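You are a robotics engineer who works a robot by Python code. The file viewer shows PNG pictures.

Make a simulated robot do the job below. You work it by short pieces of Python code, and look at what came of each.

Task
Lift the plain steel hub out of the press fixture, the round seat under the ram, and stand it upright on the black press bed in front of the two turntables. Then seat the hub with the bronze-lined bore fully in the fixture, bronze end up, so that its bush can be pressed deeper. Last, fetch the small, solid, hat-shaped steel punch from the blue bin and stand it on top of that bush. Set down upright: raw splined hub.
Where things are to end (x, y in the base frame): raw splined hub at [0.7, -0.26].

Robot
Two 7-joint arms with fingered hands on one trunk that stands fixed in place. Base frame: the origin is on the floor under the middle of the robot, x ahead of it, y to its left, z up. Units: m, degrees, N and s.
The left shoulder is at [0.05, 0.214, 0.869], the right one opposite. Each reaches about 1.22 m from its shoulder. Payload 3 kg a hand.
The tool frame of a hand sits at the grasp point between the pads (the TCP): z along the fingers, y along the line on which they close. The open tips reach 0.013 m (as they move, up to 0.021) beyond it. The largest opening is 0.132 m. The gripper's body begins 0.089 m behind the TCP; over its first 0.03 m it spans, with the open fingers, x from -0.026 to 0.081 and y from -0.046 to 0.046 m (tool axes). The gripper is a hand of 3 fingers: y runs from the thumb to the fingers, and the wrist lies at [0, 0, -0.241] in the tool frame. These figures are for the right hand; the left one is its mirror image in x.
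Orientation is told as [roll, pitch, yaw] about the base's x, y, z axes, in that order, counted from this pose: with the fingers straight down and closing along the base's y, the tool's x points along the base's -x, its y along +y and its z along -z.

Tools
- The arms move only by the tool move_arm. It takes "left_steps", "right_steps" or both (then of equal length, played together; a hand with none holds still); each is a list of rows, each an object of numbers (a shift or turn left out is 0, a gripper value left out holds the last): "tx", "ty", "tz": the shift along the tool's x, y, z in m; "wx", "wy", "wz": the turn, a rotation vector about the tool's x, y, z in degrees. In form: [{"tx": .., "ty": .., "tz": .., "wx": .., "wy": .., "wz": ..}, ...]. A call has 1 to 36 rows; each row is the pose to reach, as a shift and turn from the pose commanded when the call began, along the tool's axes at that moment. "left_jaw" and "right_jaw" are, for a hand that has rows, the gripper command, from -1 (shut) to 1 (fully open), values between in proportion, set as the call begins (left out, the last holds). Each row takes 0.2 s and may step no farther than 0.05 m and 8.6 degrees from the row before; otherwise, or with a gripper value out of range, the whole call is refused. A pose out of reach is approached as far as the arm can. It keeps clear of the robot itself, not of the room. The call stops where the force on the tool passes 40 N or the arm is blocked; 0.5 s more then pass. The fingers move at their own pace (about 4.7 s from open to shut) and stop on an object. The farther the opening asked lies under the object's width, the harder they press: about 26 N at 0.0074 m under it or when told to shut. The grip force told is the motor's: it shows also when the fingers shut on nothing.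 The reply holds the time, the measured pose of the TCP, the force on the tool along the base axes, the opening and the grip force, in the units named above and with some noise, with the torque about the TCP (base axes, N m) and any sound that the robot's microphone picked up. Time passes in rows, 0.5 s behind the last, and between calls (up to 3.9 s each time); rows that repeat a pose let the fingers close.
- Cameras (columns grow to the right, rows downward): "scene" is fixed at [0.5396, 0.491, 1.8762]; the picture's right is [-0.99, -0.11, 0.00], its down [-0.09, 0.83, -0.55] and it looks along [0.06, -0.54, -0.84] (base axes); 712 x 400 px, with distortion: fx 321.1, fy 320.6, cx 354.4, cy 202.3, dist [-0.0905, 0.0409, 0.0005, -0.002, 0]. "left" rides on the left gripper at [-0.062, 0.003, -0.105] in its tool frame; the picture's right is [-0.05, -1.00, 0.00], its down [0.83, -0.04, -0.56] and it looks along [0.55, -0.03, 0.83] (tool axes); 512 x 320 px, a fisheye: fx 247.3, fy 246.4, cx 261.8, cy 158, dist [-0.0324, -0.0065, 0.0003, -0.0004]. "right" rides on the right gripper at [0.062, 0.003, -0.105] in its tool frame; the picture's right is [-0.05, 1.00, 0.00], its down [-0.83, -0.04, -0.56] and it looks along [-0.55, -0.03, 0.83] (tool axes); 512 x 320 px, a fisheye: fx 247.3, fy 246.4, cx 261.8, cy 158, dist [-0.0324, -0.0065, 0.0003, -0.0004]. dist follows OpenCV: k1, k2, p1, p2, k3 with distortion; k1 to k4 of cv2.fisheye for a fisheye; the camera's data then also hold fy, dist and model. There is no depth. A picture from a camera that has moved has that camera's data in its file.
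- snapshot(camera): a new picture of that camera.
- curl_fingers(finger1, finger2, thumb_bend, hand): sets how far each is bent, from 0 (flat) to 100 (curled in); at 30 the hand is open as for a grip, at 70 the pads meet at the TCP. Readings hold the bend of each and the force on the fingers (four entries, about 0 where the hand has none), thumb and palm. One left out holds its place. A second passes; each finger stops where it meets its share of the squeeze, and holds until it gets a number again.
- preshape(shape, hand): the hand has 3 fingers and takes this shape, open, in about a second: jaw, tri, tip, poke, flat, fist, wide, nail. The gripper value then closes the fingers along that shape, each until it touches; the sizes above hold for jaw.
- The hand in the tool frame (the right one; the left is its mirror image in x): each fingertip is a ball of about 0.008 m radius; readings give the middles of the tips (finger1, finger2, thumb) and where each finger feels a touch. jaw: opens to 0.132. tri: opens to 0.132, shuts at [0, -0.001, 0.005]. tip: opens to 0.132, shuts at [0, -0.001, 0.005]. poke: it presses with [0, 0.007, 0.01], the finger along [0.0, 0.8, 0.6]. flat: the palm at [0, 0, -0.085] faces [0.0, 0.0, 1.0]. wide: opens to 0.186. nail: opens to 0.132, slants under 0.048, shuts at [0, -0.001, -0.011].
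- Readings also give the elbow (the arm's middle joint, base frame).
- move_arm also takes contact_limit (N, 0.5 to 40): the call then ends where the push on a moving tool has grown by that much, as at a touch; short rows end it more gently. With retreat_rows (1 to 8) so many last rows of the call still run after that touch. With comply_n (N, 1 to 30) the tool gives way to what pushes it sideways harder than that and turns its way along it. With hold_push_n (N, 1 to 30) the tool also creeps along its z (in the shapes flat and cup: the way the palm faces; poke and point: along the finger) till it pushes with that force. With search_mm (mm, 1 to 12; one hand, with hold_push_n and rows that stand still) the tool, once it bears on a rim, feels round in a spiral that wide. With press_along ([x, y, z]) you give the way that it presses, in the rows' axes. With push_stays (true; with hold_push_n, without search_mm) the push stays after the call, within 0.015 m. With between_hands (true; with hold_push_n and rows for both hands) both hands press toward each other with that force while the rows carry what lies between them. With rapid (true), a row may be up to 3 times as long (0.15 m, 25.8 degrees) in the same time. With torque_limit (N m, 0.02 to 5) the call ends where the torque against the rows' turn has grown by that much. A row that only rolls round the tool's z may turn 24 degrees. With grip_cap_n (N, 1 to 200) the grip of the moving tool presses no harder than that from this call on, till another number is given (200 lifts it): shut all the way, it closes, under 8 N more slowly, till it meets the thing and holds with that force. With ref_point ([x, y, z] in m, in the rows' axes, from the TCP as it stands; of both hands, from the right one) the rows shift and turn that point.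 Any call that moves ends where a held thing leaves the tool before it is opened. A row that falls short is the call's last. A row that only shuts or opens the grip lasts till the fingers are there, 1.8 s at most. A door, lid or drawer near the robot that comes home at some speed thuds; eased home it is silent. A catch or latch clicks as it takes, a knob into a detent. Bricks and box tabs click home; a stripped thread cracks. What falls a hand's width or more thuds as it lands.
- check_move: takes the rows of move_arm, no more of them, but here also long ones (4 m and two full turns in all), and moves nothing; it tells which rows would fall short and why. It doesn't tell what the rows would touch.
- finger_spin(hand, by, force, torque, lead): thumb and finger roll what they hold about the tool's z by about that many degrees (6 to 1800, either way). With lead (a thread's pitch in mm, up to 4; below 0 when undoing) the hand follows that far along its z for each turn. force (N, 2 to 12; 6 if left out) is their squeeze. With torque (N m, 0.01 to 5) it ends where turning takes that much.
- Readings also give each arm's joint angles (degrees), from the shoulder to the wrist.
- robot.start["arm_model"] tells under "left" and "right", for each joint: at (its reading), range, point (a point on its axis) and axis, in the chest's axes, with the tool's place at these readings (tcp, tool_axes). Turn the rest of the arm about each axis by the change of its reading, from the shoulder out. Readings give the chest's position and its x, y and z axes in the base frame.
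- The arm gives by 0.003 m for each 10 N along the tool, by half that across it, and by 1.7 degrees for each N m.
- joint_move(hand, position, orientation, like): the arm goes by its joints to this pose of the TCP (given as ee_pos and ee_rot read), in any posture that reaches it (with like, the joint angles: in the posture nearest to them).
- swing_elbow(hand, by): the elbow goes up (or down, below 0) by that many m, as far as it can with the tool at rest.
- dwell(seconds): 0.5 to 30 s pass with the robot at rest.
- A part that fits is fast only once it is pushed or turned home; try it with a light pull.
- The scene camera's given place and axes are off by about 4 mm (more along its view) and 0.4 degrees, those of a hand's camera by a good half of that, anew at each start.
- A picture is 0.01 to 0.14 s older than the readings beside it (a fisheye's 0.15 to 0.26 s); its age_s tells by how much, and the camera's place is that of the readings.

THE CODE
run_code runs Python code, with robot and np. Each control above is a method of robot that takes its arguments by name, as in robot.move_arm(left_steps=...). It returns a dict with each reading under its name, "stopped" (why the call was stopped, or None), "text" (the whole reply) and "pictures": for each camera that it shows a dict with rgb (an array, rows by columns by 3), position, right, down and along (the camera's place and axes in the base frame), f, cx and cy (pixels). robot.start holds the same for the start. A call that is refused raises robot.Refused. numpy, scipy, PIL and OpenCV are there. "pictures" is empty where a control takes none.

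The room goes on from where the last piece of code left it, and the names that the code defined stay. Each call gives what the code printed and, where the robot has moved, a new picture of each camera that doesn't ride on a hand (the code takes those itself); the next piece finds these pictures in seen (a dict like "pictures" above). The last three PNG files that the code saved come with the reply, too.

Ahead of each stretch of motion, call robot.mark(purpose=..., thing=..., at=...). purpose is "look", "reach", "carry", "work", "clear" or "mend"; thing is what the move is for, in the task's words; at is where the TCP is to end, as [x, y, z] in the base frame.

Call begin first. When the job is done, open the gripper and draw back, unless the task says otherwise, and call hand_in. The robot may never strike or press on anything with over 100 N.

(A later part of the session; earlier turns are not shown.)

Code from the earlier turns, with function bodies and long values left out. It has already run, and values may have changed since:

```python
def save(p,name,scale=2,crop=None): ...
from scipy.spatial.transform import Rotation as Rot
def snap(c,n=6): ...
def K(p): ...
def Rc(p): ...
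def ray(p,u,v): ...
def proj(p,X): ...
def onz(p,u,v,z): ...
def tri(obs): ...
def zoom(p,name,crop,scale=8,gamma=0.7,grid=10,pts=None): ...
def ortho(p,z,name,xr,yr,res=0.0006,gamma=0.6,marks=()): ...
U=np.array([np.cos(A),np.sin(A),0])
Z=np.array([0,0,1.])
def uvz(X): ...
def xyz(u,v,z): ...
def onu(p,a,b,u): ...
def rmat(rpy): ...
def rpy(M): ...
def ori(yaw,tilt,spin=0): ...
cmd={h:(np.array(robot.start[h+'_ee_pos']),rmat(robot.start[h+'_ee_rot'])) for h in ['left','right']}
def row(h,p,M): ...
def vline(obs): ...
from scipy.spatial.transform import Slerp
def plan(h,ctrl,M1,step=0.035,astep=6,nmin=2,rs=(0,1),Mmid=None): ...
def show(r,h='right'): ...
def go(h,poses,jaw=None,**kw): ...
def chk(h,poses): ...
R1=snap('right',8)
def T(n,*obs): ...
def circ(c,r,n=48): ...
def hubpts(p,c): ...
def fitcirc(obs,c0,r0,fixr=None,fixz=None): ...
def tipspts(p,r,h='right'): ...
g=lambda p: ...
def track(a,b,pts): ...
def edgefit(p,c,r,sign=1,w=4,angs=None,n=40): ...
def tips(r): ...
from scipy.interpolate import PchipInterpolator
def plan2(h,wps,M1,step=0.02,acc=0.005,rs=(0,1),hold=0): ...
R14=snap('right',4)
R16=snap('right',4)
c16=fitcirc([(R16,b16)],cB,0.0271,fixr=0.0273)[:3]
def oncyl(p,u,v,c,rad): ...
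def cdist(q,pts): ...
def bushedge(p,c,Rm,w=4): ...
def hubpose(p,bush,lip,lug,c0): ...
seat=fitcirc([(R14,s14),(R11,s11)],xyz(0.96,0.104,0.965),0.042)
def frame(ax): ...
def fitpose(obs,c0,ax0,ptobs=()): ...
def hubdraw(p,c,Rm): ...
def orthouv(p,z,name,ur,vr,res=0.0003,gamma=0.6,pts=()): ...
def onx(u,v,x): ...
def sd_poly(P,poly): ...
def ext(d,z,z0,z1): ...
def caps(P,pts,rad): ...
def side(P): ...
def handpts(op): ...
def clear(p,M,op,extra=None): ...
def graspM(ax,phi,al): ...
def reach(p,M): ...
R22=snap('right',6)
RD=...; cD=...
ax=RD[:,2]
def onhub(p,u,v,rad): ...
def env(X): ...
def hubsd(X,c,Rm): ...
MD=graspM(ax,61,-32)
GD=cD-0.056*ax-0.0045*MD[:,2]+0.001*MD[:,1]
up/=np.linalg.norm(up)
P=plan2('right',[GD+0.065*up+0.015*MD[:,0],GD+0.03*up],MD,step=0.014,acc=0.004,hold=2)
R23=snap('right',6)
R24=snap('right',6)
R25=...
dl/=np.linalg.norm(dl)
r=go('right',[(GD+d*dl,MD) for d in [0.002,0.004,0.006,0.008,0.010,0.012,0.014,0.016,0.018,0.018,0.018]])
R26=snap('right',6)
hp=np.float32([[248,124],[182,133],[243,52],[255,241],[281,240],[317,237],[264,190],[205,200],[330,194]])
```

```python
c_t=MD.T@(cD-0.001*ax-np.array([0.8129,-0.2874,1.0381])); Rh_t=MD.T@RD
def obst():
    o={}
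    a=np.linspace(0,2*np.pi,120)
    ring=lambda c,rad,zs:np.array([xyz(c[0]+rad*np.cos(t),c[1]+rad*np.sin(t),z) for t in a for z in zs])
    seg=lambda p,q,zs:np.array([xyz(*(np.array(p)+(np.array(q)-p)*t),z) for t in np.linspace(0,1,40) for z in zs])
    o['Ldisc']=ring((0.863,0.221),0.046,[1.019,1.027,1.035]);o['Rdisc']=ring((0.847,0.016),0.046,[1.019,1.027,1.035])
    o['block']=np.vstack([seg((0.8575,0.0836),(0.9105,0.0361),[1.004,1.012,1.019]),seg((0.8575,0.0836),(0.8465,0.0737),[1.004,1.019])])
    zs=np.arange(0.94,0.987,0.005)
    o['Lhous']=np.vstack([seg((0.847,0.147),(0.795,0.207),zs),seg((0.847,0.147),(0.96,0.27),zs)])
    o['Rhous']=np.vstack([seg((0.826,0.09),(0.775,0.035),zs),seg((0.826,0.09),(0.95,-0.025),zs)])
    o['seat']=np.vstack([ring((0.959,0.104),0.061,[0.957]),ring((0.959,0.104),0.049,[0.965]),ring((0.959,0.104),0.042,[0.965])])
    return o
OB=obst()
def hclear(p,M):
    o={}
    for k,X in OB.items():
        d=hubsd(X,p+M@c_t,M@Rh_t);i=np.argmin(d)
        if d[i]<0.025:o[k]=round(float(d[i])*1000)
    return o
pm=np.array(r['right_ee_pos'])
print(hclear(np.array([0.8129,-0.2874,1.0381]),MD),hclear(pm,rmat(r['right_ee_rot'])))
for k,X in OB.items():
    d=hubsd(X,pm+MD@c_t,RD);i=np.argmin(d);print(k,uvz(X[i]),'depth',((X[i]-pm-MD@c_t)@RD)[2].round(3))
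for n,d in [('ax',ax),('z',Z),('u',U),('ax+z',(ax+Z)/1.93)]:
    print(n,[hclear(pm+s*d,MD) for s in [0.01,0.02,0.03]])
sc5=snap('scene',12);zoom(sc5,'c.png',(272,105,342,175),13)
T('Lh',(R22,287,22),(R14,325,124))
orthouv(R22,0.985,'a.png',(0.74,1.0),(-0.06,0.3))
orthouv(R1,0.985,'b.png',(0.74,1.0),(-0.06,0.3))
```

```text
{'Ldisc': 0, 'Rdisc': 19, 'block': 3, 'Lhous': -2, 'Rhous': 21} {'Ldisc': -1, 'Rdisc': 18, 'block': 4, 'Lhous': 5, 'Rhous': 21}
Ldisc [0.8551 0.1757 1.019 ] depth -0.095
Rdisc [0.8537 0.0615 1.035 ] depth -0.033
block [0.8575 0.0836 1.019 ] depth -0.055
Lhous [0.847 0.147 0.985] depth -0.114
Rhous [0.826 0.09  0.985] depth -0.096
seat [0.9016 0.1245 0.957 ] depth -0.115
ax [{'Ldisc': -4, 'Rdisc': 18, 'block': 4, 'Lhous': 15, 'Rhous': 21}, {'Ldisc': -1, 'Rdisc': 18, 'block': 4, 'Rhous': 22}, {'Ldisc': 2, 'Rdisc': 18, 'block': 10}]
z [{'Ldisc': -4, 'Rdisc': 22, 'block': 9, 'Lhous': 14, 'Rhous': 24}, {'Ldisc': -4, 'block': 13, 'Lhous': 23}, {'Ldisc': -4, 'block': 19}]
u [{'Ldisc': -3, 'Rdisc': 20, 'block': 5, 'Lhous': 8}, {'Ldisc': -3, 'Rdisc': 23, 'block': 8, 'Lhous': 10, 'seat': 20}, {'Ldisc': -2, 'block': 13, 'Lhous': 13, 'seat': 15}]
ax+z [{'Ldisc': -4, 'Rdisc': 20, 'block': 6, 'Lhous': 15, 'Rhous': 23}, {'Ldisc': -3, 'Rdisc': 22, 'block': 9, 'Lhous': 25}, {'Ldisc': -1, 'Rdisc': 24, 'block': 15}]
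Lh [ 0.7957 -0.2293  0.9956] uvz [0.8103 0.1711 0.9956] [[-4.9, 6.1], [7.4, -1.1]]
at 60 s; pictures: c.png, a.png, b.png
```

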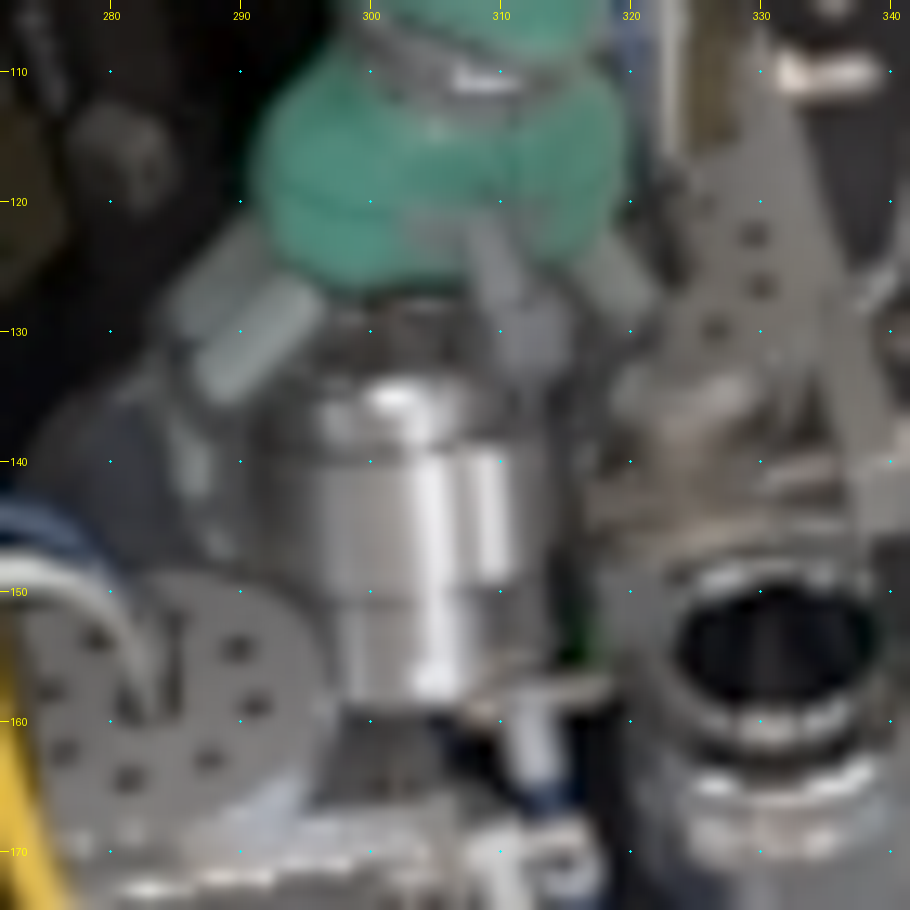

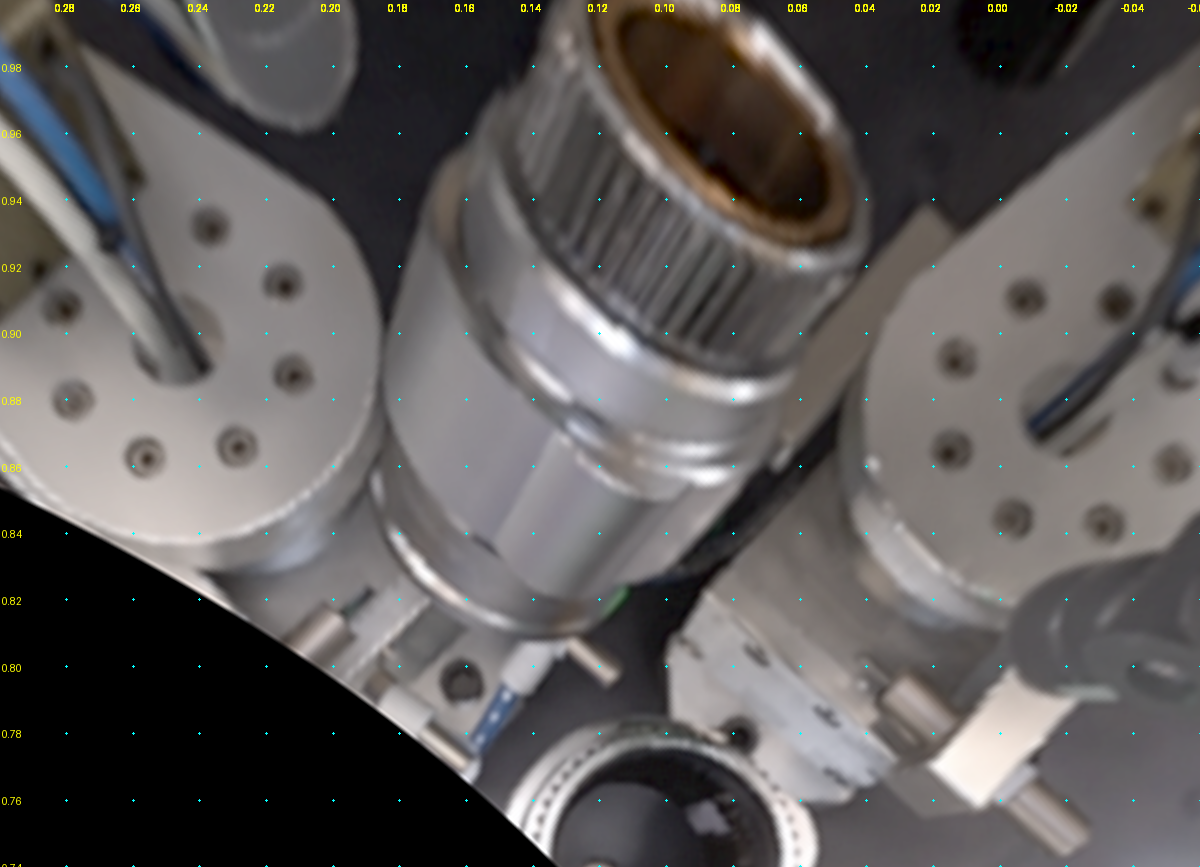

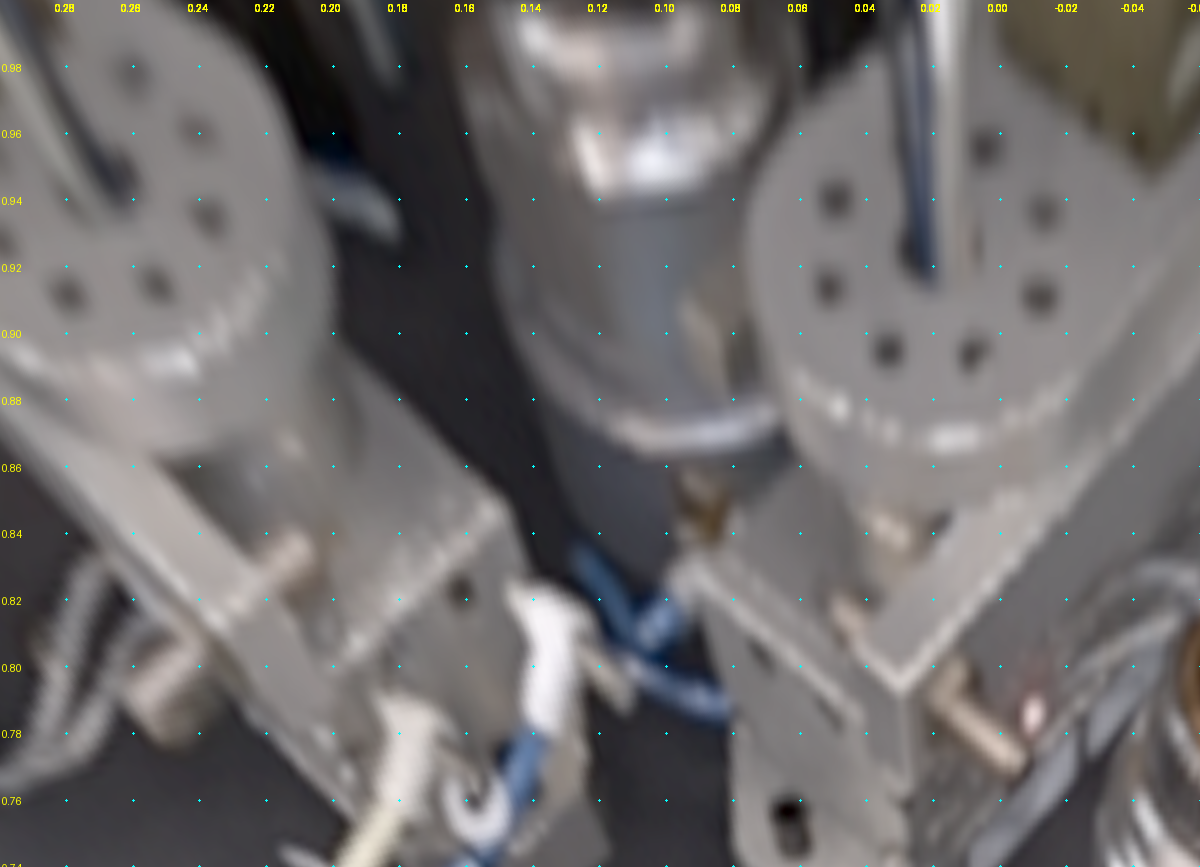

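```python
from scipy.optimize import minimize
MU=ori(-26,32)   # hand pose with the hub upright at the seat
print('hub axis then',MU@Rh_t[:,2])
MU0=frame(ax).T@MD; print(rpy(MU0))
slU=Slerp([0,1],Rot.from_matrix([MD,MU0]))
neck_t=c_t-0.08*Rh_t[:,2]; n0=pm+MD@neck_t; print(uvz(n0))
Hh=handpts(0.08)
def mind(p,M):
    o=[hubsd(X,p+M@c_t,M@Rh_t).min()-(0.004 if k=='block' else 0) for k,X in OB.items()]
    return np.array(o+[clear(p,M,0.08)[0]-0.004])
for s in [0.15,0.3,0.5,0.75,1]:
    M=slU(s).as_matrix()
    for du,dz in [(0,0),(0.004,0.003),(0.012,0.008),(0.025,0.015)]:
        best=max((mind(n0+xyz(du,dv,dz)-M@neck_t,M).min(),dv) for dv in np.arange(-0.016,0.004,0.001))
        p=n0+xyz(du,best[1],dz)-M@neck_t
        print(s,du,dz,np.round(best,4),hclear(p,M),clear(p,M,0.08)[:2])
```

```text
hub axis then [ 0. -0.  1.]
[  0. -32. -57.]
[0.8518 0.137  1.0182]
0.15 0 0 [ 0.0002 -0.001 ] {'Ldisc': 0, 'Rdisc': 20, 'block': 5, 'Lhous': 6, 'Rhous': 19} (0.0067, 'Ldisc')
0.15 0.004 0.003 [ 0.0001 -0.003 ] {'Ldisc': 0, 'Rdisc': 20, 'block': 4, 'Lhous': 10, 'Rhous': 20} (0.01, 'Ldisc')
0.15 0.012 0.008 [-0.001 -0.007] {'Ldisc': -1, 'Rdisc': 19, 'block': 3, 'Lhous': 18, 'Rhous': 21} (0.0103, 'Rdisc')
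0.15 0.025 0.015 [ 0.004 -0.013] {'Ldisc': 5, 'Rdisc': 19, 'block': 8} (0.0093, 'Rdisc')
0.3 0 0 [ 0.0008 -0.002 ] {'Ldisc': 1, 'Rdisc': 21, 'block': 5, 'Lhous': 7, 'Rhous': 17} (0.0048, 'Ldisc')
0.3 0.004 0.003 [ 0.0011 -0.003 ] {'Ldisc': 1, 'Rdisc': 22, 'block': 5, 'Lhous': 10, 'Rhous': 19} (0.0078, 'Ldisc')
0.3 0.012 0.008 [-0.0003 -0.006 ] {'Ldisc': 0, 'Rdisc': 22, 'block': 4, 'Lhous': 17, 'Rhous': 21} (0.0134, 'Rdisc')
0.3 0.025 0.015 [ 0.0048 -0.013 ] {'Ldisc': 5, 'Rdisc': 20, 'block': 9} (0.0115, 'Rdisc')
0.5 0 0 [-0.002 -0.001] {'Ldisc': -1, 'block': 8, 'Lhous': 6, 'Rhous': 17} (0.002, 'Ldisc')
0.5 0.004 0.003 [ 0.001 -0.004] {'Ldisc': 1, 'Rdisc': 23, 'block': 5, 'Lhous': 10, 'Rhous': 16} (0.005, 'Ldisc')
0.5 0.012 0.008 [ 0.0026 -0.005 ] {'Ldisc': 3, 'Rdisc': 25, 'block': 7, 'Lhous': 16, 'Rhous': 21} (0.0102, 'Ldisc')
0.5 0.025 0.015 [ 0.0056 -0.012 ] {'Ldisc': 6, 'Rdisc': 22, 'block': 10} (0.0153, 'Rdisc')
0.75 0 0 [-0.004 -0.014] {'Ldisc': 10, 'Rdisc': 15, 'block': 0, 'Lhous': 7, 'Rhous': 4} (0.0004, 'Ldisc')
0.75 0.004 0.003 [-0.0014 -0.013 ] {'Ldisc': 9, 'Rdisc': 17, 'block': 3, 'Lhous': 10, 'Rhous': 8} (0.0026, 'Ldisc')
0.75 0.012 0.008 [ 0.0026 -0.009 ] {'Ldisc': 5, 'Rdisc': 23, 'block': 7, 'Lhous': 15, 'Rhous': 18} (0.0066, 'Ldisc')
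0.75 0.025 0.015 [ 0.006 -0.009] {'Ldisc': 6, 'block': 10, 'Lhous': 23} (0.0151, 'Ldisc')
1 0 0 [-0.0064 -0.016 ] {'Ldisc': 11, 'Rdisc': 16, 'block': 0, 'Lhous': 4, 'Rhous': 4} (-0.0024, 'Ldisc')
1 0.004 0.003 [-0.0044 -0.016 ] {'Ldisc': 11, 'Rdisc': 16, 'block': 0, 'Lhous': 7, 'Rhous': 8} (-0.0004, 'Ldisc')
1 0.012 0.008 [-0.0017 -0.011 ] {'Ldisc': 6, 'Rdisc': 22, 'block': 3, 'Lhous': 12, 'Rhous': 17} (0.0023, 'Ldisc')
1 0.025 0.015 [ 0.0049 -0.008 ] {'Ldisc': 5, 'block': 9, 'Lhous': 19} (0.0089, 'Lhose')
at 60 s; pictures: none, as the robot has not moved
```

```python
def npose(s,du,dv,dz,sag=0.003):
    M=slU(s).as_matrix();return (n0+xyz(du,dv,dz+sag)-M@neck_t,M)
P=[npose(0.03,0.001,-0.003,0.002),npose(0.08,0.001,-0.001,0),npose(0.15,0.001,-0.001,0),npose(0.23,0.002,-0.002,0),npose(0.3,0.003,-0.003,0.001),npose(0.37,0.006,-0.0035,0.002),npose(0.43,0.009,-0.004,0.004),npose(0.46,0.010,-0.0045,0.005)]
r=go('right',P+[P[-1]]); print(P[-1][0]); print(hclear(np.array(r['right_ee_pos']),rmat(r['right_ee_rot'])))
R27=snap('right',4)
hp=track(R25,R26,hp)
print(track(R26,R27,hp)-hp)
zoom(R27,'b.png',(120,0,420,280),4,gamma=0.6)
```

```text
t 62.3 stopped: None
{'ee_pos': [0.8227, -0.2908, 1.0484], 'ee_rot': [8.2, -17.9, -60.7], 'force': [0.0, 0.0, -19.0], 'wrist_torque': [0.01, 0.05, 0.01], 'opening': 0.0787, 'grasp_force': 25.9, 'shape': 'jaw', 'bend': [46.0, 46.0, 46.0], 'finger forces': [11.6, 12.7, 0.0, 0.0, 26.2, 0.0], 'fingertips': [[0.0115, 0.0477, 0.0056], [-0.0119, 0.0477, 0.0051], [0.0003, -0.0492, 0.0042]], 'touch': [[0.0096, 0.0418, 0.0057], [-0.0106, 0.0429, 0.0043], [-0.0002, -0.0447, 0.0042]], 'joint angles': [14.5, 16.8, -8.4, 6.9, -0.5, 28.3, -30.7], 'elbow': [0.4917, -0.2267, 1.3269], "joints allow a turn about the tool's z of": [200.0, -140.0]}
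  > right joints allow a turn about the tool's z of: [200.0, -140.0]
[ 0.8221 -0.2926  1.0548]
{'Ldisc': 0, 'Rdisc': 25, 'block': 6, 'Lhous': 10, 'Rhous': 20}
[[292.6761 101.2397]
 [  3.6112 -16.5938]
 [ 33.7591 -95.147 ]
 [ -1.0665  -1.3594]
 [ -2.3303  -1.1957]
 [ -1.8856  13.4053]
 [-14.3936  -1.1384]
 [ -4.5542   0.07  ]
 [ -0.4884   1.6136]]
at 62 s; pictures: scene, b.png
```

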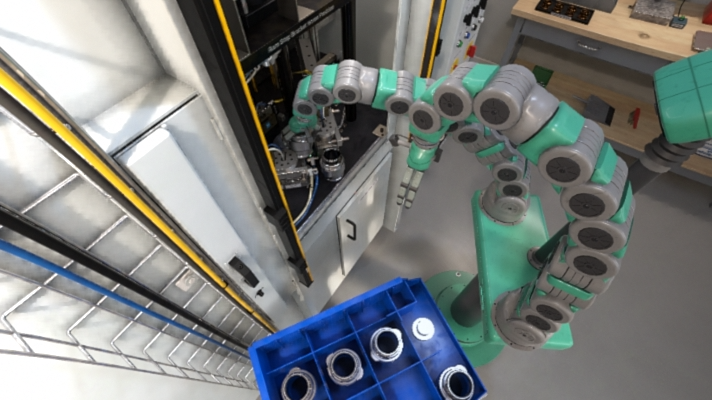

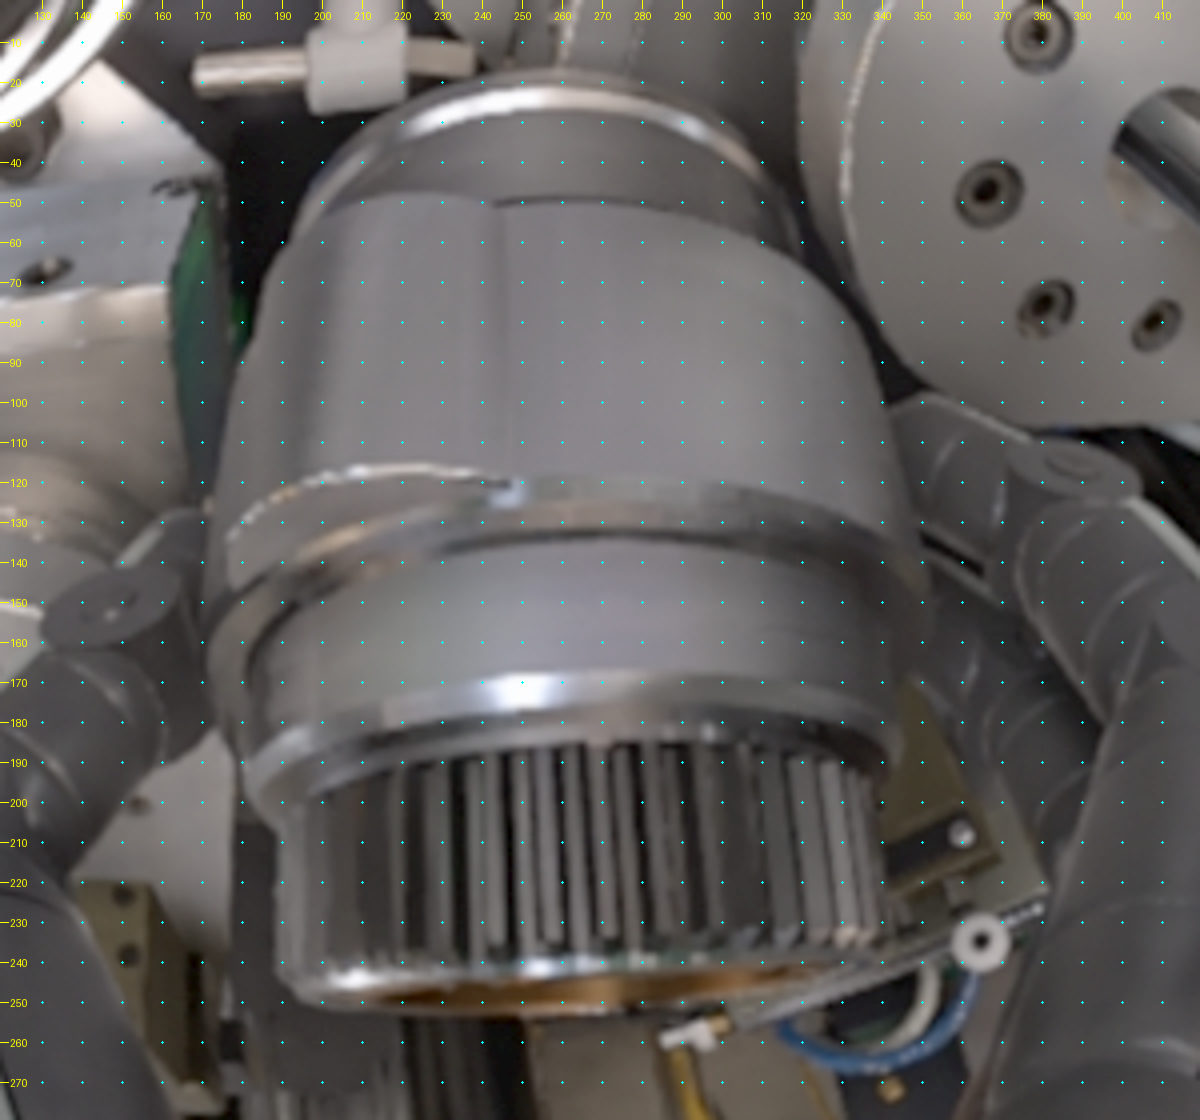

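```python
for yaw in [-45,-40,-36,-32,-28,-24]:
    M=ori(yaw,32);p=xyz(0.959,0.104,1.039)-M@c_t
    print(yaw,clear(p,M,0.105),clear(p+[0,0,0.045],M,0.105)[:2],hclear(p+[0,0,0.045],M),reach(p+[0,0,0.06],M)[:30])
```

```text
-45 (0.0039, 'seat', [0.012, 0.062, 0.005]) (0.0246, 'Rblock') {'seat': 10} every row is in reach
-40 (0.0039, 'seat', [0.012, 0.062, 0.005]) (0.026, 'Ltail') {'seat': 10} every row is in reach
-36 (0.0039, 'seat', [0.012, 0.062, 0.005]) (0.0244, 'Ltail') {'seat': 10} every row is in reach
-32 (0.0039, 'seat', [0.012, 0.062, 0.005]) (0.0229, 'Ltail') {'seat': 10} every row is in reach
-28 (0.0039, 'seat', [0.012, 0.062, 0.005]) (0.0215, 'Ltail') {'seat': 10} every row is in reach
-24 (0.0039, 'seat', [0.012, 0.062, 0.005]) (0.0205, 'Ltail') {'seat': 10} every row is in reach
at 62 s; pictures: scene
```

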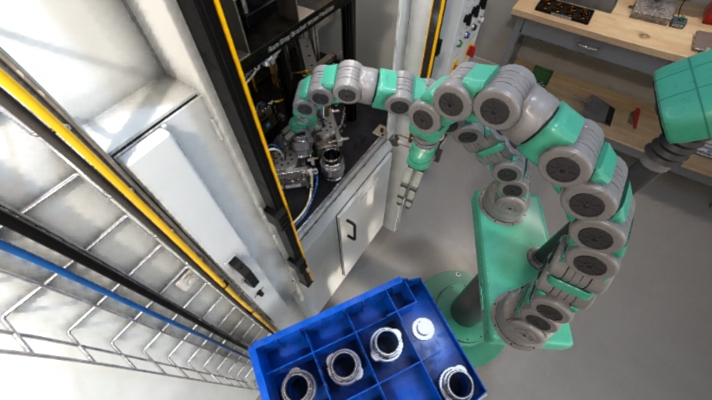

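```python
for yaw in [-42,-38,-34,-30]:
    M=ori(yaw,32);p=xyz(0.959,0.104,1.039)-M@c_t;H=handpts(0.105);d=env(p+H[:,:3]@M.T)
    print(yaw,{k:round(float((v-H[:,3]).min())*1000) for k,v in d.items() if (v-H[:,3]).min()<0.03})
MS=ori(-37,32)
keyN=np.array([n0+xyz(0.010,-0.0045,0.008),n0+xyz(0.025,-0.012,0.015),n0+xyz(0.05,-0.02,0.018),n0+xyz(0.08,-0.028,0.008),xyz(0.957,0.104,1.016),xyz(0.9585,0.1035,1.008)])
keyM=[slU(0.46).as_matrix(),slU(0.62).as_matrix(),slU(0.85).as_matrix(),ori(-47,32),MS,MS]
s=np.r_[0,np.cumsum(np.linalg.norm(np.diff(keyN,axis=0),axis=1))];s/=s[-1]
N=20;w=np.minimum(1,np.minimum(np.arange(1,N+1),np.arange(N,0,-1))/4);f=np.cumsum(w)/w.sum();f[-1]=1
sl=Slerp(s,Rot.from_matrix(keyM));pi=PchipInterpolator(s,keyN)
P=[(pi(x)-sl(x).as_matrix()@neck_t,sl(x).as_matrix()) for x in f]
for p,M in P[::2]: print(hclear(p-[0,0,0.003],M),clear(p-[0,0,0.003],M,0.08)[:2])
t=robot.check_move(right_steps=[row('right',*q) for q in P])['text'];print(t)
if t.startswith('every'):
    robot.mark(purpose='carry',thing='hub with the bronze-lined bore',at=(xyz(0.959,0.104,1.039)-MS@c_t).tolist())
    r=go('right',P+[P[-1]]*2);print(P[-1][0])
    R28=snap('right',6)
    zoom(R28,'b.png',(120,0,420,280),4,gamma=0.6)
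    zoom(R28,'a.png',(160,0,360,100),8,gamma=0.6,pts=proj(R28,circ(seat[:3],seat[3],90)))
    zoom(snap('scene',12),'c.png',(262,95,342,165),13)
```

```text
-42 {'Rdisc': 20, 'Rtail': 19, 'Rblock': 6, 'Rhous': 28, 'Ldisc': 16, 'Ltail': 14, 'Lhous': 24, 'seat': 4}
-38 {'Rdisc': 22, 'Rtail': 20, 'Rblock': 8, 'Rhous': 29, 'Ldisc': 24, 'Ltail': 14, 'Lhous': 23, 'seat': 4}
-34 {'Rdisc': 23, 'Rtail': 22, 'Rblock': 9, 'Ldisc': 23, 'Ltail': 13, 'Lhous': 22, 'seat': 4}
-30 {'Rdisc': 25, 'Rtail': 23, 'Rblock': 12, 'Ldisc': 22, 'Ltail': 13, 'Lhous': 21, 'seat': 4}
{'Ldisc': 3, 'Rdisc': 24, 'block': 5, 'Lhous': 14, 'Rhous': 20} (0.0085, 'Ldisc')
{'Ldisc': 5, 'Rdisc': 23, 'block': 8, 'Lhous': 19, 'Rhous': 23} (0.0126, 'Ldisc')
{'Ldisc': 11, 'Rdisc': 22, 'block': 8, 'Lhous': 23} (0.0157, 'Rdisc')
{'Ldisc': 19, 'Rdisc': 24, 'block': 12} (0.0186, 'Rdisc')
{'block': 17} (0.0216, 'Rdisc')
{'block': 22} (0.0244, 'Rdisc')
{} (0.0253, 'Ltail')
{} (0.0284, 'Ltail')
{'seat': 20} (0.0305, 'Ltail')
{'seat': 13} (0.0285, 'Ltail')
every row is in reach
right fingertips at the last pose, as now bent (base frame): [[0.914, -0.314, 1.026], [0.931, -0.326, 1.039], [0.864, -0.397, 1.033]]
t 66.7 stopped: None
{'ee_pos': [0.8918, -0.3558, 1.0361], 'ee_rot': [0.0, -32.1, -36.8], 'force': [0.0, 0.1, -19.1], 'mean force': [-0.16, 0.07, -18.92], 'wrist_torque': [0.04, 0.03, 0.0], 'opening': 0.0784, 'grasp_force': 25.5, 'shape': 'jaw', 'bend': [46.0, 46.0, 47.0], 'finger forces': [12.4, 13.2, 0.0, 0.0, 25.1, 0.1], 'fingertips': [[0.0115, 0.0477, 0.0056], [-0.0119, 0.0477, 0.0051], [0.0003, -0.0492, 0.0042]], 'touch': [[0.0097, 0.0431, 0.0058], [-0.011, 0.0428, 0.0058], [-0.0001, -0.0427, 0.0038]], 'joint angles': [20.4, 19.1, -11.1, 5.2, -7.6, 24.7, -51.5], 'elbow': [0.5192, -0.2523, 1.2816], "joints allow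 a turn about the tool's z of": [240.0, -120.0]}
  > right joints allow a turn about the tool's z of: [240.0, -120.0]
[ 0.8924 -0.3562  1.0368]
at 67 s; pictures: scene, b.png, a.png, c.png
```

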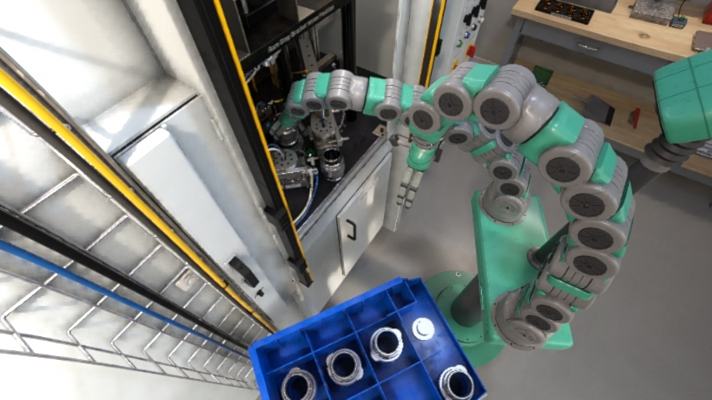

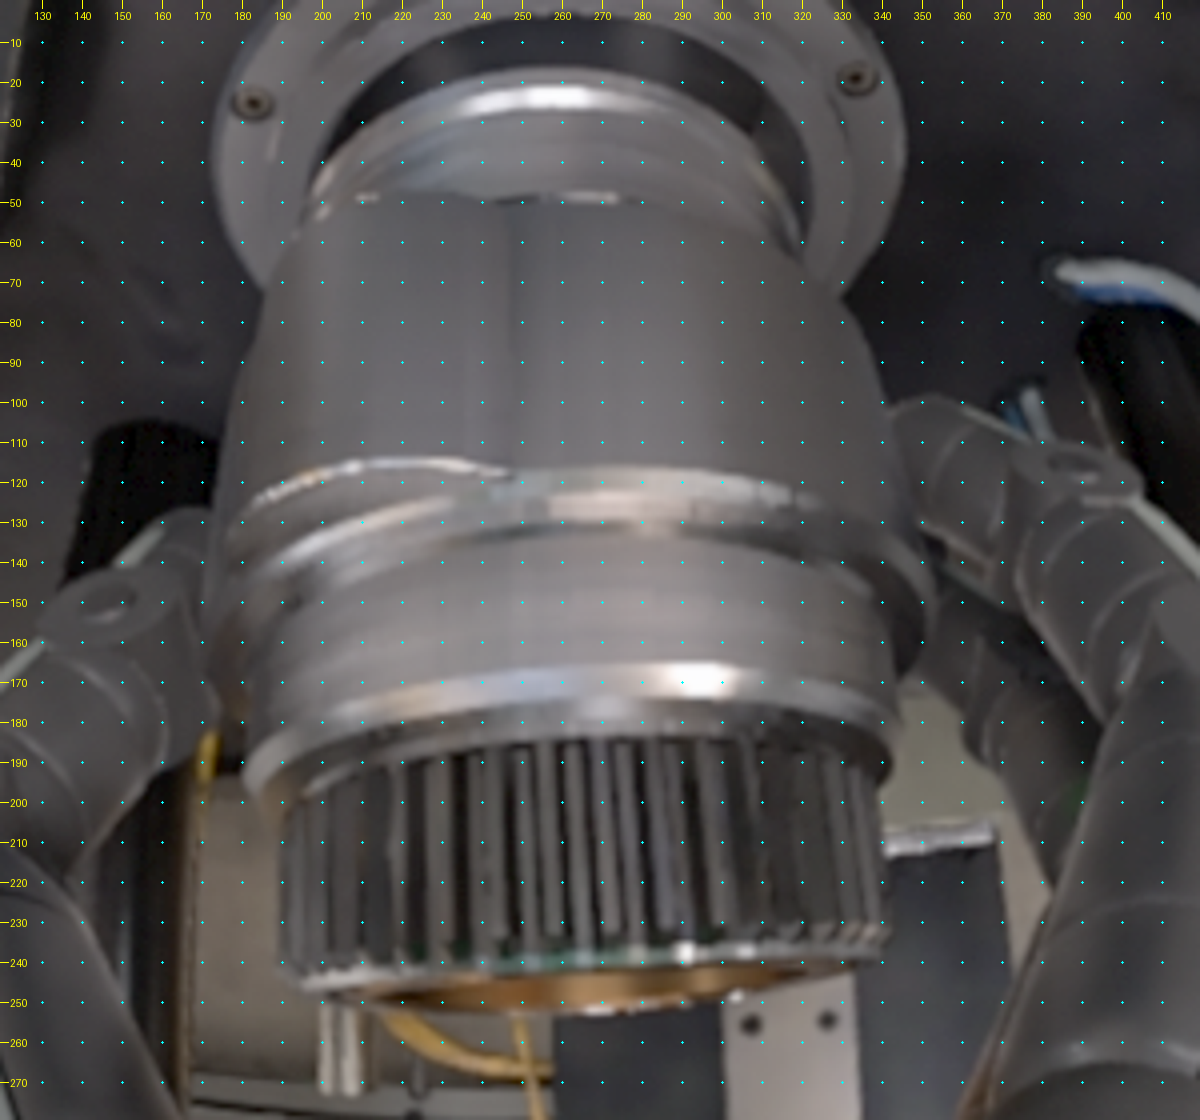

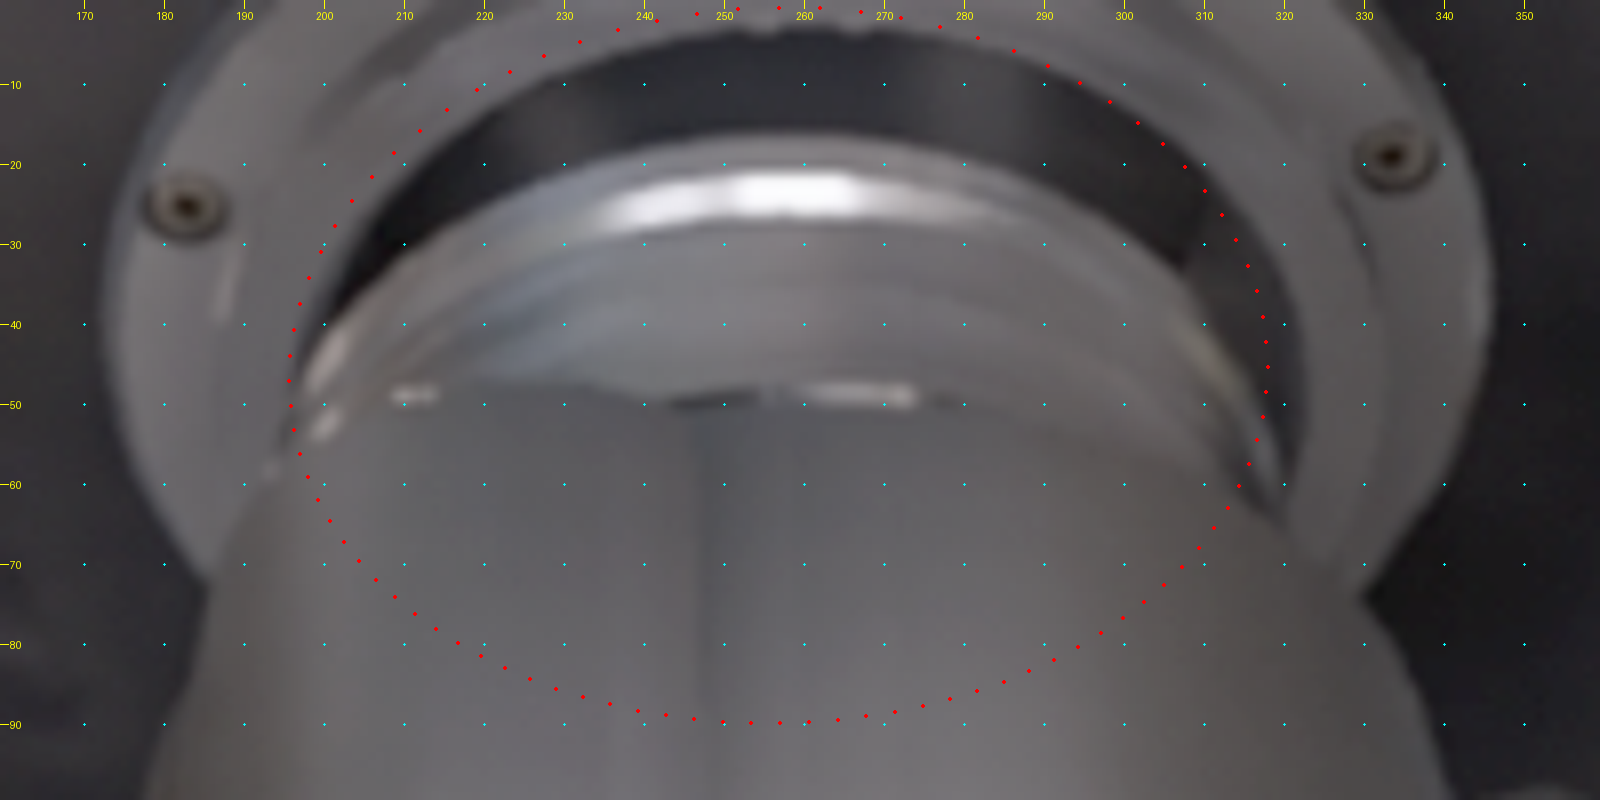

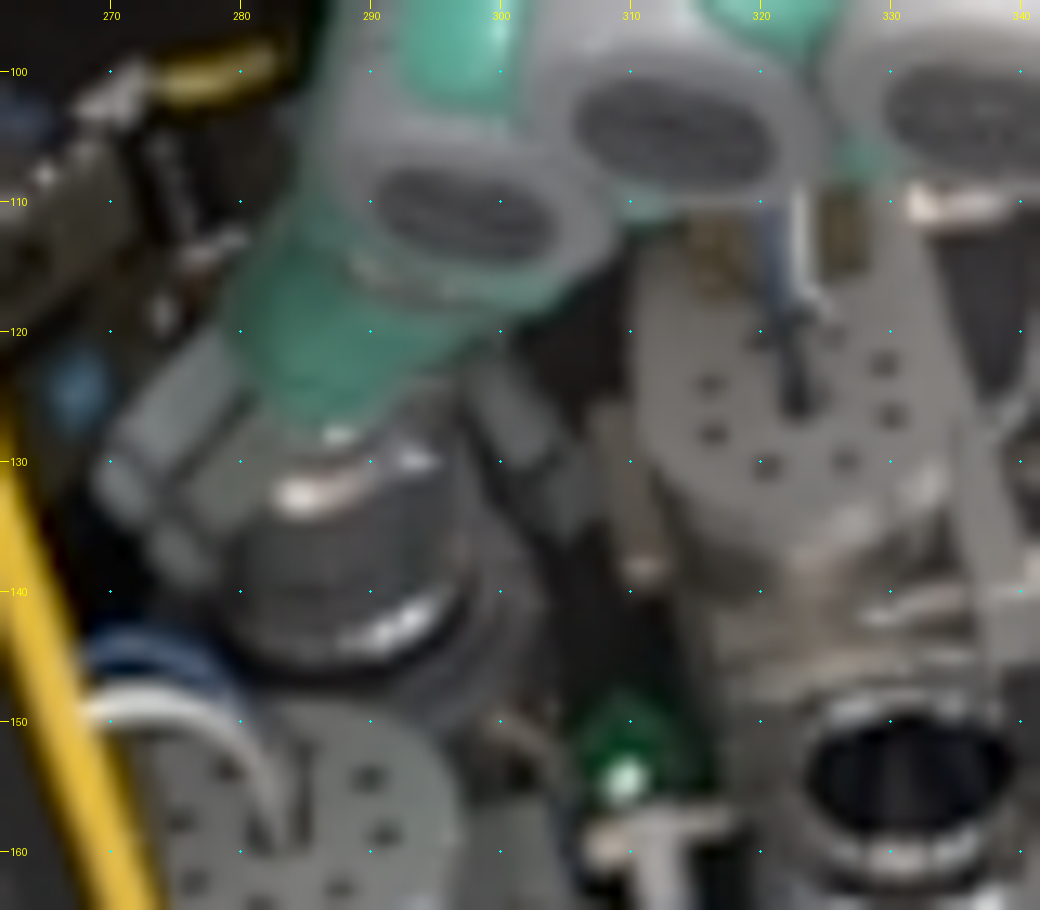

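```python
s28=np.array([(197.5,46),(201,34),(210,21),(225,10),(243,4.3),(260,3),(278,4.7),(295,10.3),(310,20.5),(319,32),(322.7,47),(321.5,58)])
l28=np.array([(198,45),(203,38),(212,29.8),(228,21),(243,17),(257,16),(275,18),(292,23.5),(306,32.5),(315,45),(319.5,56)])
for rs_ in [0.0413,0.042]: se=fitcirc([(R28,s28)],seat[:3],0.0415,fixr=rs_)
se=fitcirc([(R28,s28)],seat[:3],0.0415,fixz=0.9645)
for rs_ in [0.039,0.040]: li=fitcirc([(R28,l28)],seat[:3]+[0,0,0.015],0.04,fixr=rs_)
li=fitcirc([(R28,l28)],seat[:3]+[0,0,0.015],0.04,fixz=0.9795)
print('model foot',uvz(np.array(r['right_ee_pos'])+MS@(c_t-0.1105*Rh_t[:,2])))
bt=np.array([(171.5,155),(353,150),(265,116.5),(300,119),(330,129.5),(190,134)])
fitcirc([(R28,bt)],seat[:3]+[0,0,0.09],0.0435,fixr=0.0435)
fitcirc([(R16,np.array([(180,103),(346.5,100),(265,53.5),(305,57.5),(335,75),(195,73)]))],c16-[0,0,0.038],0.0435,fixr=0.0435);print(uvz(c16))
```

```text
centre [ 0.8945 -0.3571  0.9696] uvz [0.9575 0.1046 0.9696] r 0.0413 rms 0.36
centre [ 0.896  -0.3583  0.9675] uvz [0.9593 0.1043 0.9675] r 0.0420 rms 0.36
centre [ 0.898  -0.3599  0.9645] uvz [0.9619 0.1038 0.9645] r 0.0430 rms 0.36
centre [ 0.8921 -0.3584  0.9826] uvz [0.9559 0.1024 0.9826] r 0.0390 rms 0.21
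centre [ 0.8942 -0.3601  0.9797] uvz [0.9586 0.1018 0.9797] r 0.0400 rms 0.21
centre [ 0.8944 -0.3603  0.9795] uvz [0.9589 0.1018 0.9795] r 0.0401 rms 0.21
model foot [0.9578 0.1036 0.9768]
centre [ 0.8948 -0.3583  1.0478] uvz [0.9582 0.1037 1.0478] r 0.0435 rms 0.59
centre [ 0.6236 -0.4177  0.9922] uvz [ 0.7467 -0.0761  0.9922] r 0.0435 rms 1.12
[ 0.7493 -0.0752  1.0261]
at 67 s; pictures: none, as the robot has not moved
```

```python
MS2=Rot.from_rotvec(U*1.0,degrees=True).as_matrix()@MS
p1=cmd['right'][0]+xyz(0.0018,0.0013,0)
zs=[1.034,1.030,1.026,1.022,1.018,1.013,1.008,1.003,0.998,0.994,0.990,0.987,0.984,0.981,0.978]
r=go('right',[(np.r_[p1[:2],z],MS2) for z in zs],contact_limit=10);tips(r)
R29=snap('right',6)
zoom(R29,'b.png',(120,0,420,280),4,gamma=0.6)
```

```text
t 70.1 stopped: stopped in row 14 (right hand): the force on the tool changed by as much as was asked; the commanded pose now lies on the row's line, as far along as the tool got
{'ee_pos': [0.8952, -0.3557, 0.9903], 'ee_rot': [1.6, -32.0, -37.4], 'force': [-1.1, 0.2, -15.6], 'wrist_torque': [0.1, 0.01, 0.03], 'opening': 0.0784, 'grasp_force': 26.0, 'shape': 'jaw', 'bend': [46.0, 46.0, 47.0], 'finger forces': [12.5, 13.2, 0.0, 0.0, 25.5, 0.0], 'fingertips': [[0.0115, 0.0477, 0.0056], [-0.0119, 0.0477, 0.0051], [0.0003, -0.0492, 0.0042]], 'touch': [[0.01, 0.0434, 0.0066], [-0.0108, 0.0434, 0.005], [0.0, -0.0437, 0.0036]], 'joint angles': [20.2, 18.8, -11.2, 7.8, -6.7, 21.4, -49.7], 'elbow': [0.5201, -0.2537, 1.2698], "joints allow a turn about the tool's z of": [220.0, -120.0]}
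  > right joints allow a turn about the tool's z of: [220.0, -120.0]
  > stopped in row 14 (right hand): the force on the tool changed by as much as was asked; the commanded pose now lies on the row's line, as far along as the tool got
   tip [0.9578 0.1546 0.9806] touch dir [ 0.0011 -0.0045 -0.0002]
   tip [0.9771 0.1514 0.9934] touch dir [-0.0016 -0.0041 -0.0006]
   tip [0.9521 0.0574 0.9854] touch dir [0.0008 0.0054 0.0008]
at 70 s; pictures: scene, b.png
```

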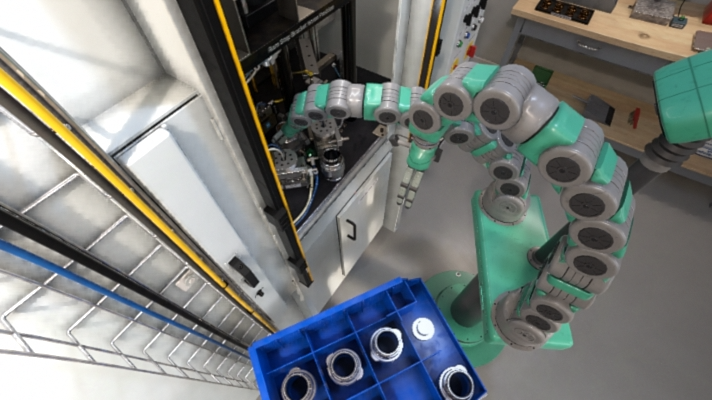

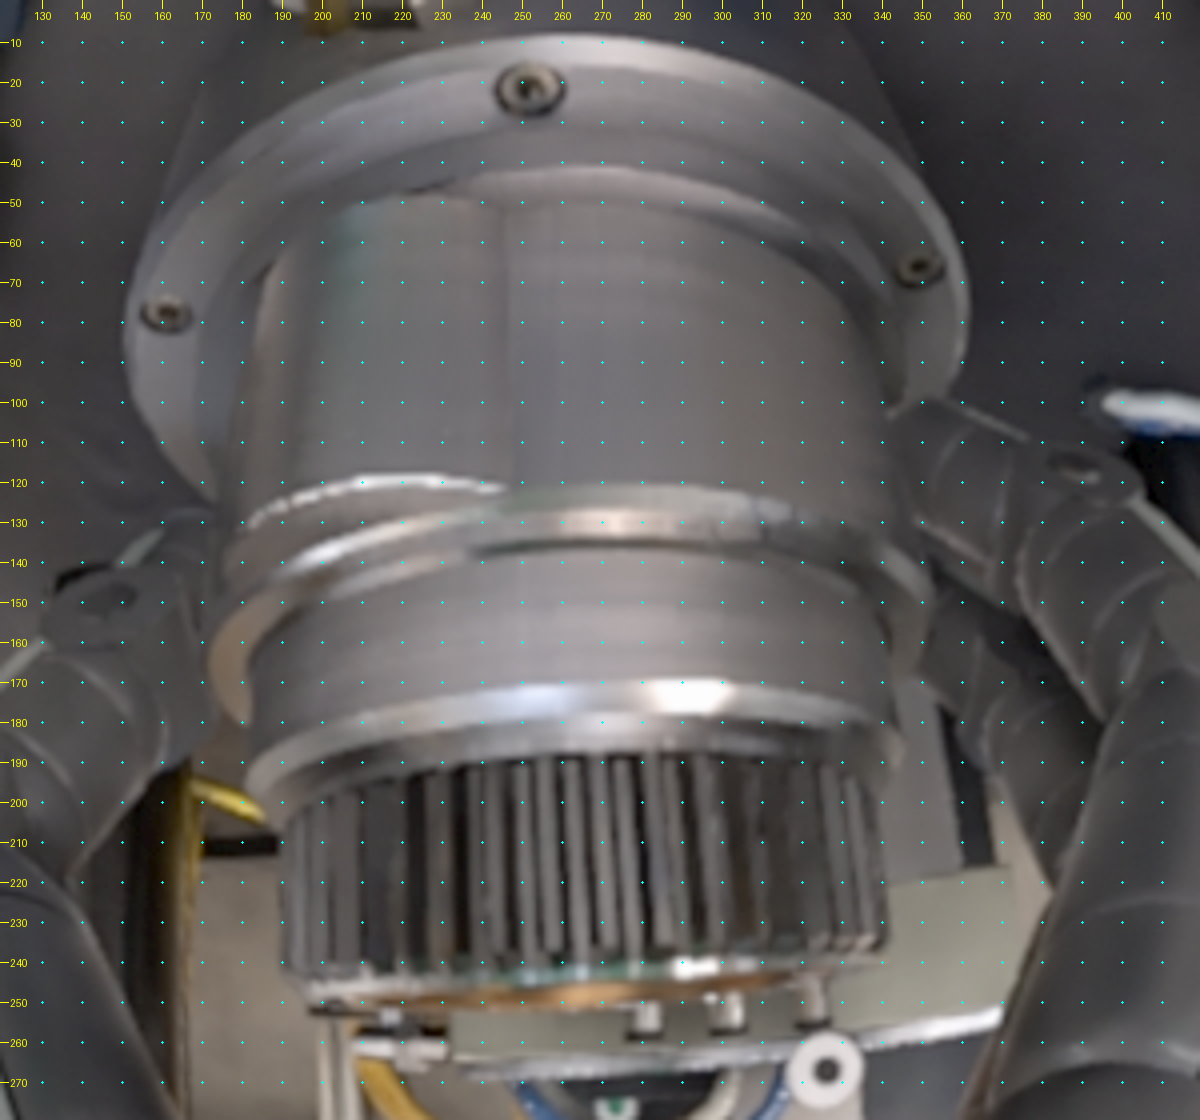

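```python
cmd['right']=(np.r_[p1[:2],0.9903],MS2)
q=np.r_[p1[:2],0.9845]
r=go('right',[(q+[0,0,0.003],MS2),(q,MS2)])
MT=ori(-28,32); up1=xyz(0.945,0.105,1.09)
robot.mark(purpose='clear',thing='hub with the bronze-lined bore',at=up1.tolist())
P=[(q,MS2),(q+[0,0,0.002],MS2),(q+[0,0,0.004],MS2),(q+[0,0,0.006],MS2),(q+[0,0,0.012],MS2),(q+[0,0,0.025],MS2),(q+[0,0,0.045],MS2)]
slr=Slerp([0,1],Rot.from_matrix([MS2,MT]))
P+=[(P[6][0]+(up1-P[6][0])*np.array([f*f,f*f,f]),slr(f).as_matrix()) for f in [0.38,0.7,0.9,1,1,1]]
r=go('right',P,jaw=0.58)
R30=snap('right',6); r30=r
zoom(R30,'a.png',(170,0,350,140),8,pts=proj(R30,circ(xyz(0.9605,0.104,1.039),0.032)))
sc6=snap('scene',12);zoom(sc6,'c.png',(262,95,352,195),11)
zoom(sc6,'b.png',(395,300,455,360),16,gamma=1.8)
```

```text
t 70.8 stopped: None
{'ee_pos': [0.8947, -0.3562, 0.9898], 'ee_rot': [1.5, -31.9, -37.8], 'force': [1.9, -2.0, -1.4], 'wrist_torque': [0.2, -0.06, 0.15], 'opening': 0.0783, 'grasp_force': 25.9, 'shape': 'jaw', 'bend': [46.0, 46.0, 47.0], 'finger forces': [12.4, 13.1, 0.0, 0.0, 25.1, 0.0], 'fingertips': [[0.0115, 0.0477, 0.0056], [-0.0119, 0.0477, 0.0051], [0.0003, -0.0492, 0.0042]], 'touch': [[0.0091, 0.0425, 0.0067], [-0.011, 0.0433, 0.0051], [0.0003, -0.0423, 0.0039]], 'joint angles': [20.2, 18.9, -11.2, 7.7, -7.0, 21.5, -49.3], 'elbow': [0.5217, -0.2512, 1.2678], "joints allow a turn about the tool's z of": [220.0, -120.0]}
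  > right joints allow a turn about the tool's z of: [220.0, -120.0]
t 76.0 stopped: None
{'ee_pos': [0.8834, -0.3498, 1.0903], 'ee_rot': [-0.1, -32.4, -27.9], 'force': [-0.1, 0.1, -0.1], 'mean force': [-0.17, 0.08, -0.24], 'wrist_torque': [0.01, 0.01, 0.01], 'opening': 0.1042, 'grasp_force': 0.1, 'shape': 'jaw', 'bend': [38.0, 39.0, 39.0], 'finger forces': [0.0, 0.0, 0.0, 0.0, 0.0, 0.1], 'fingertips': [[0.0118, 0.0601, 0.0053], [-0.0117, 0.0601, 0.0056], [0.0007, -0.0607, 0.0039]], 'joint angles': [19.8, 17.6, -9.4, 5.3, -2.6, 25.0, -63.7], 'elbow': [0.4995, -0.2592, 1.3146], "joints allow a turn about the tool's z of": [250.0, -110.0]}
  > right joints allow a turn about the tool's z of: [250.0, -110.0]
at 76 s; pictures: scene, a.png, c.png, b.png
```

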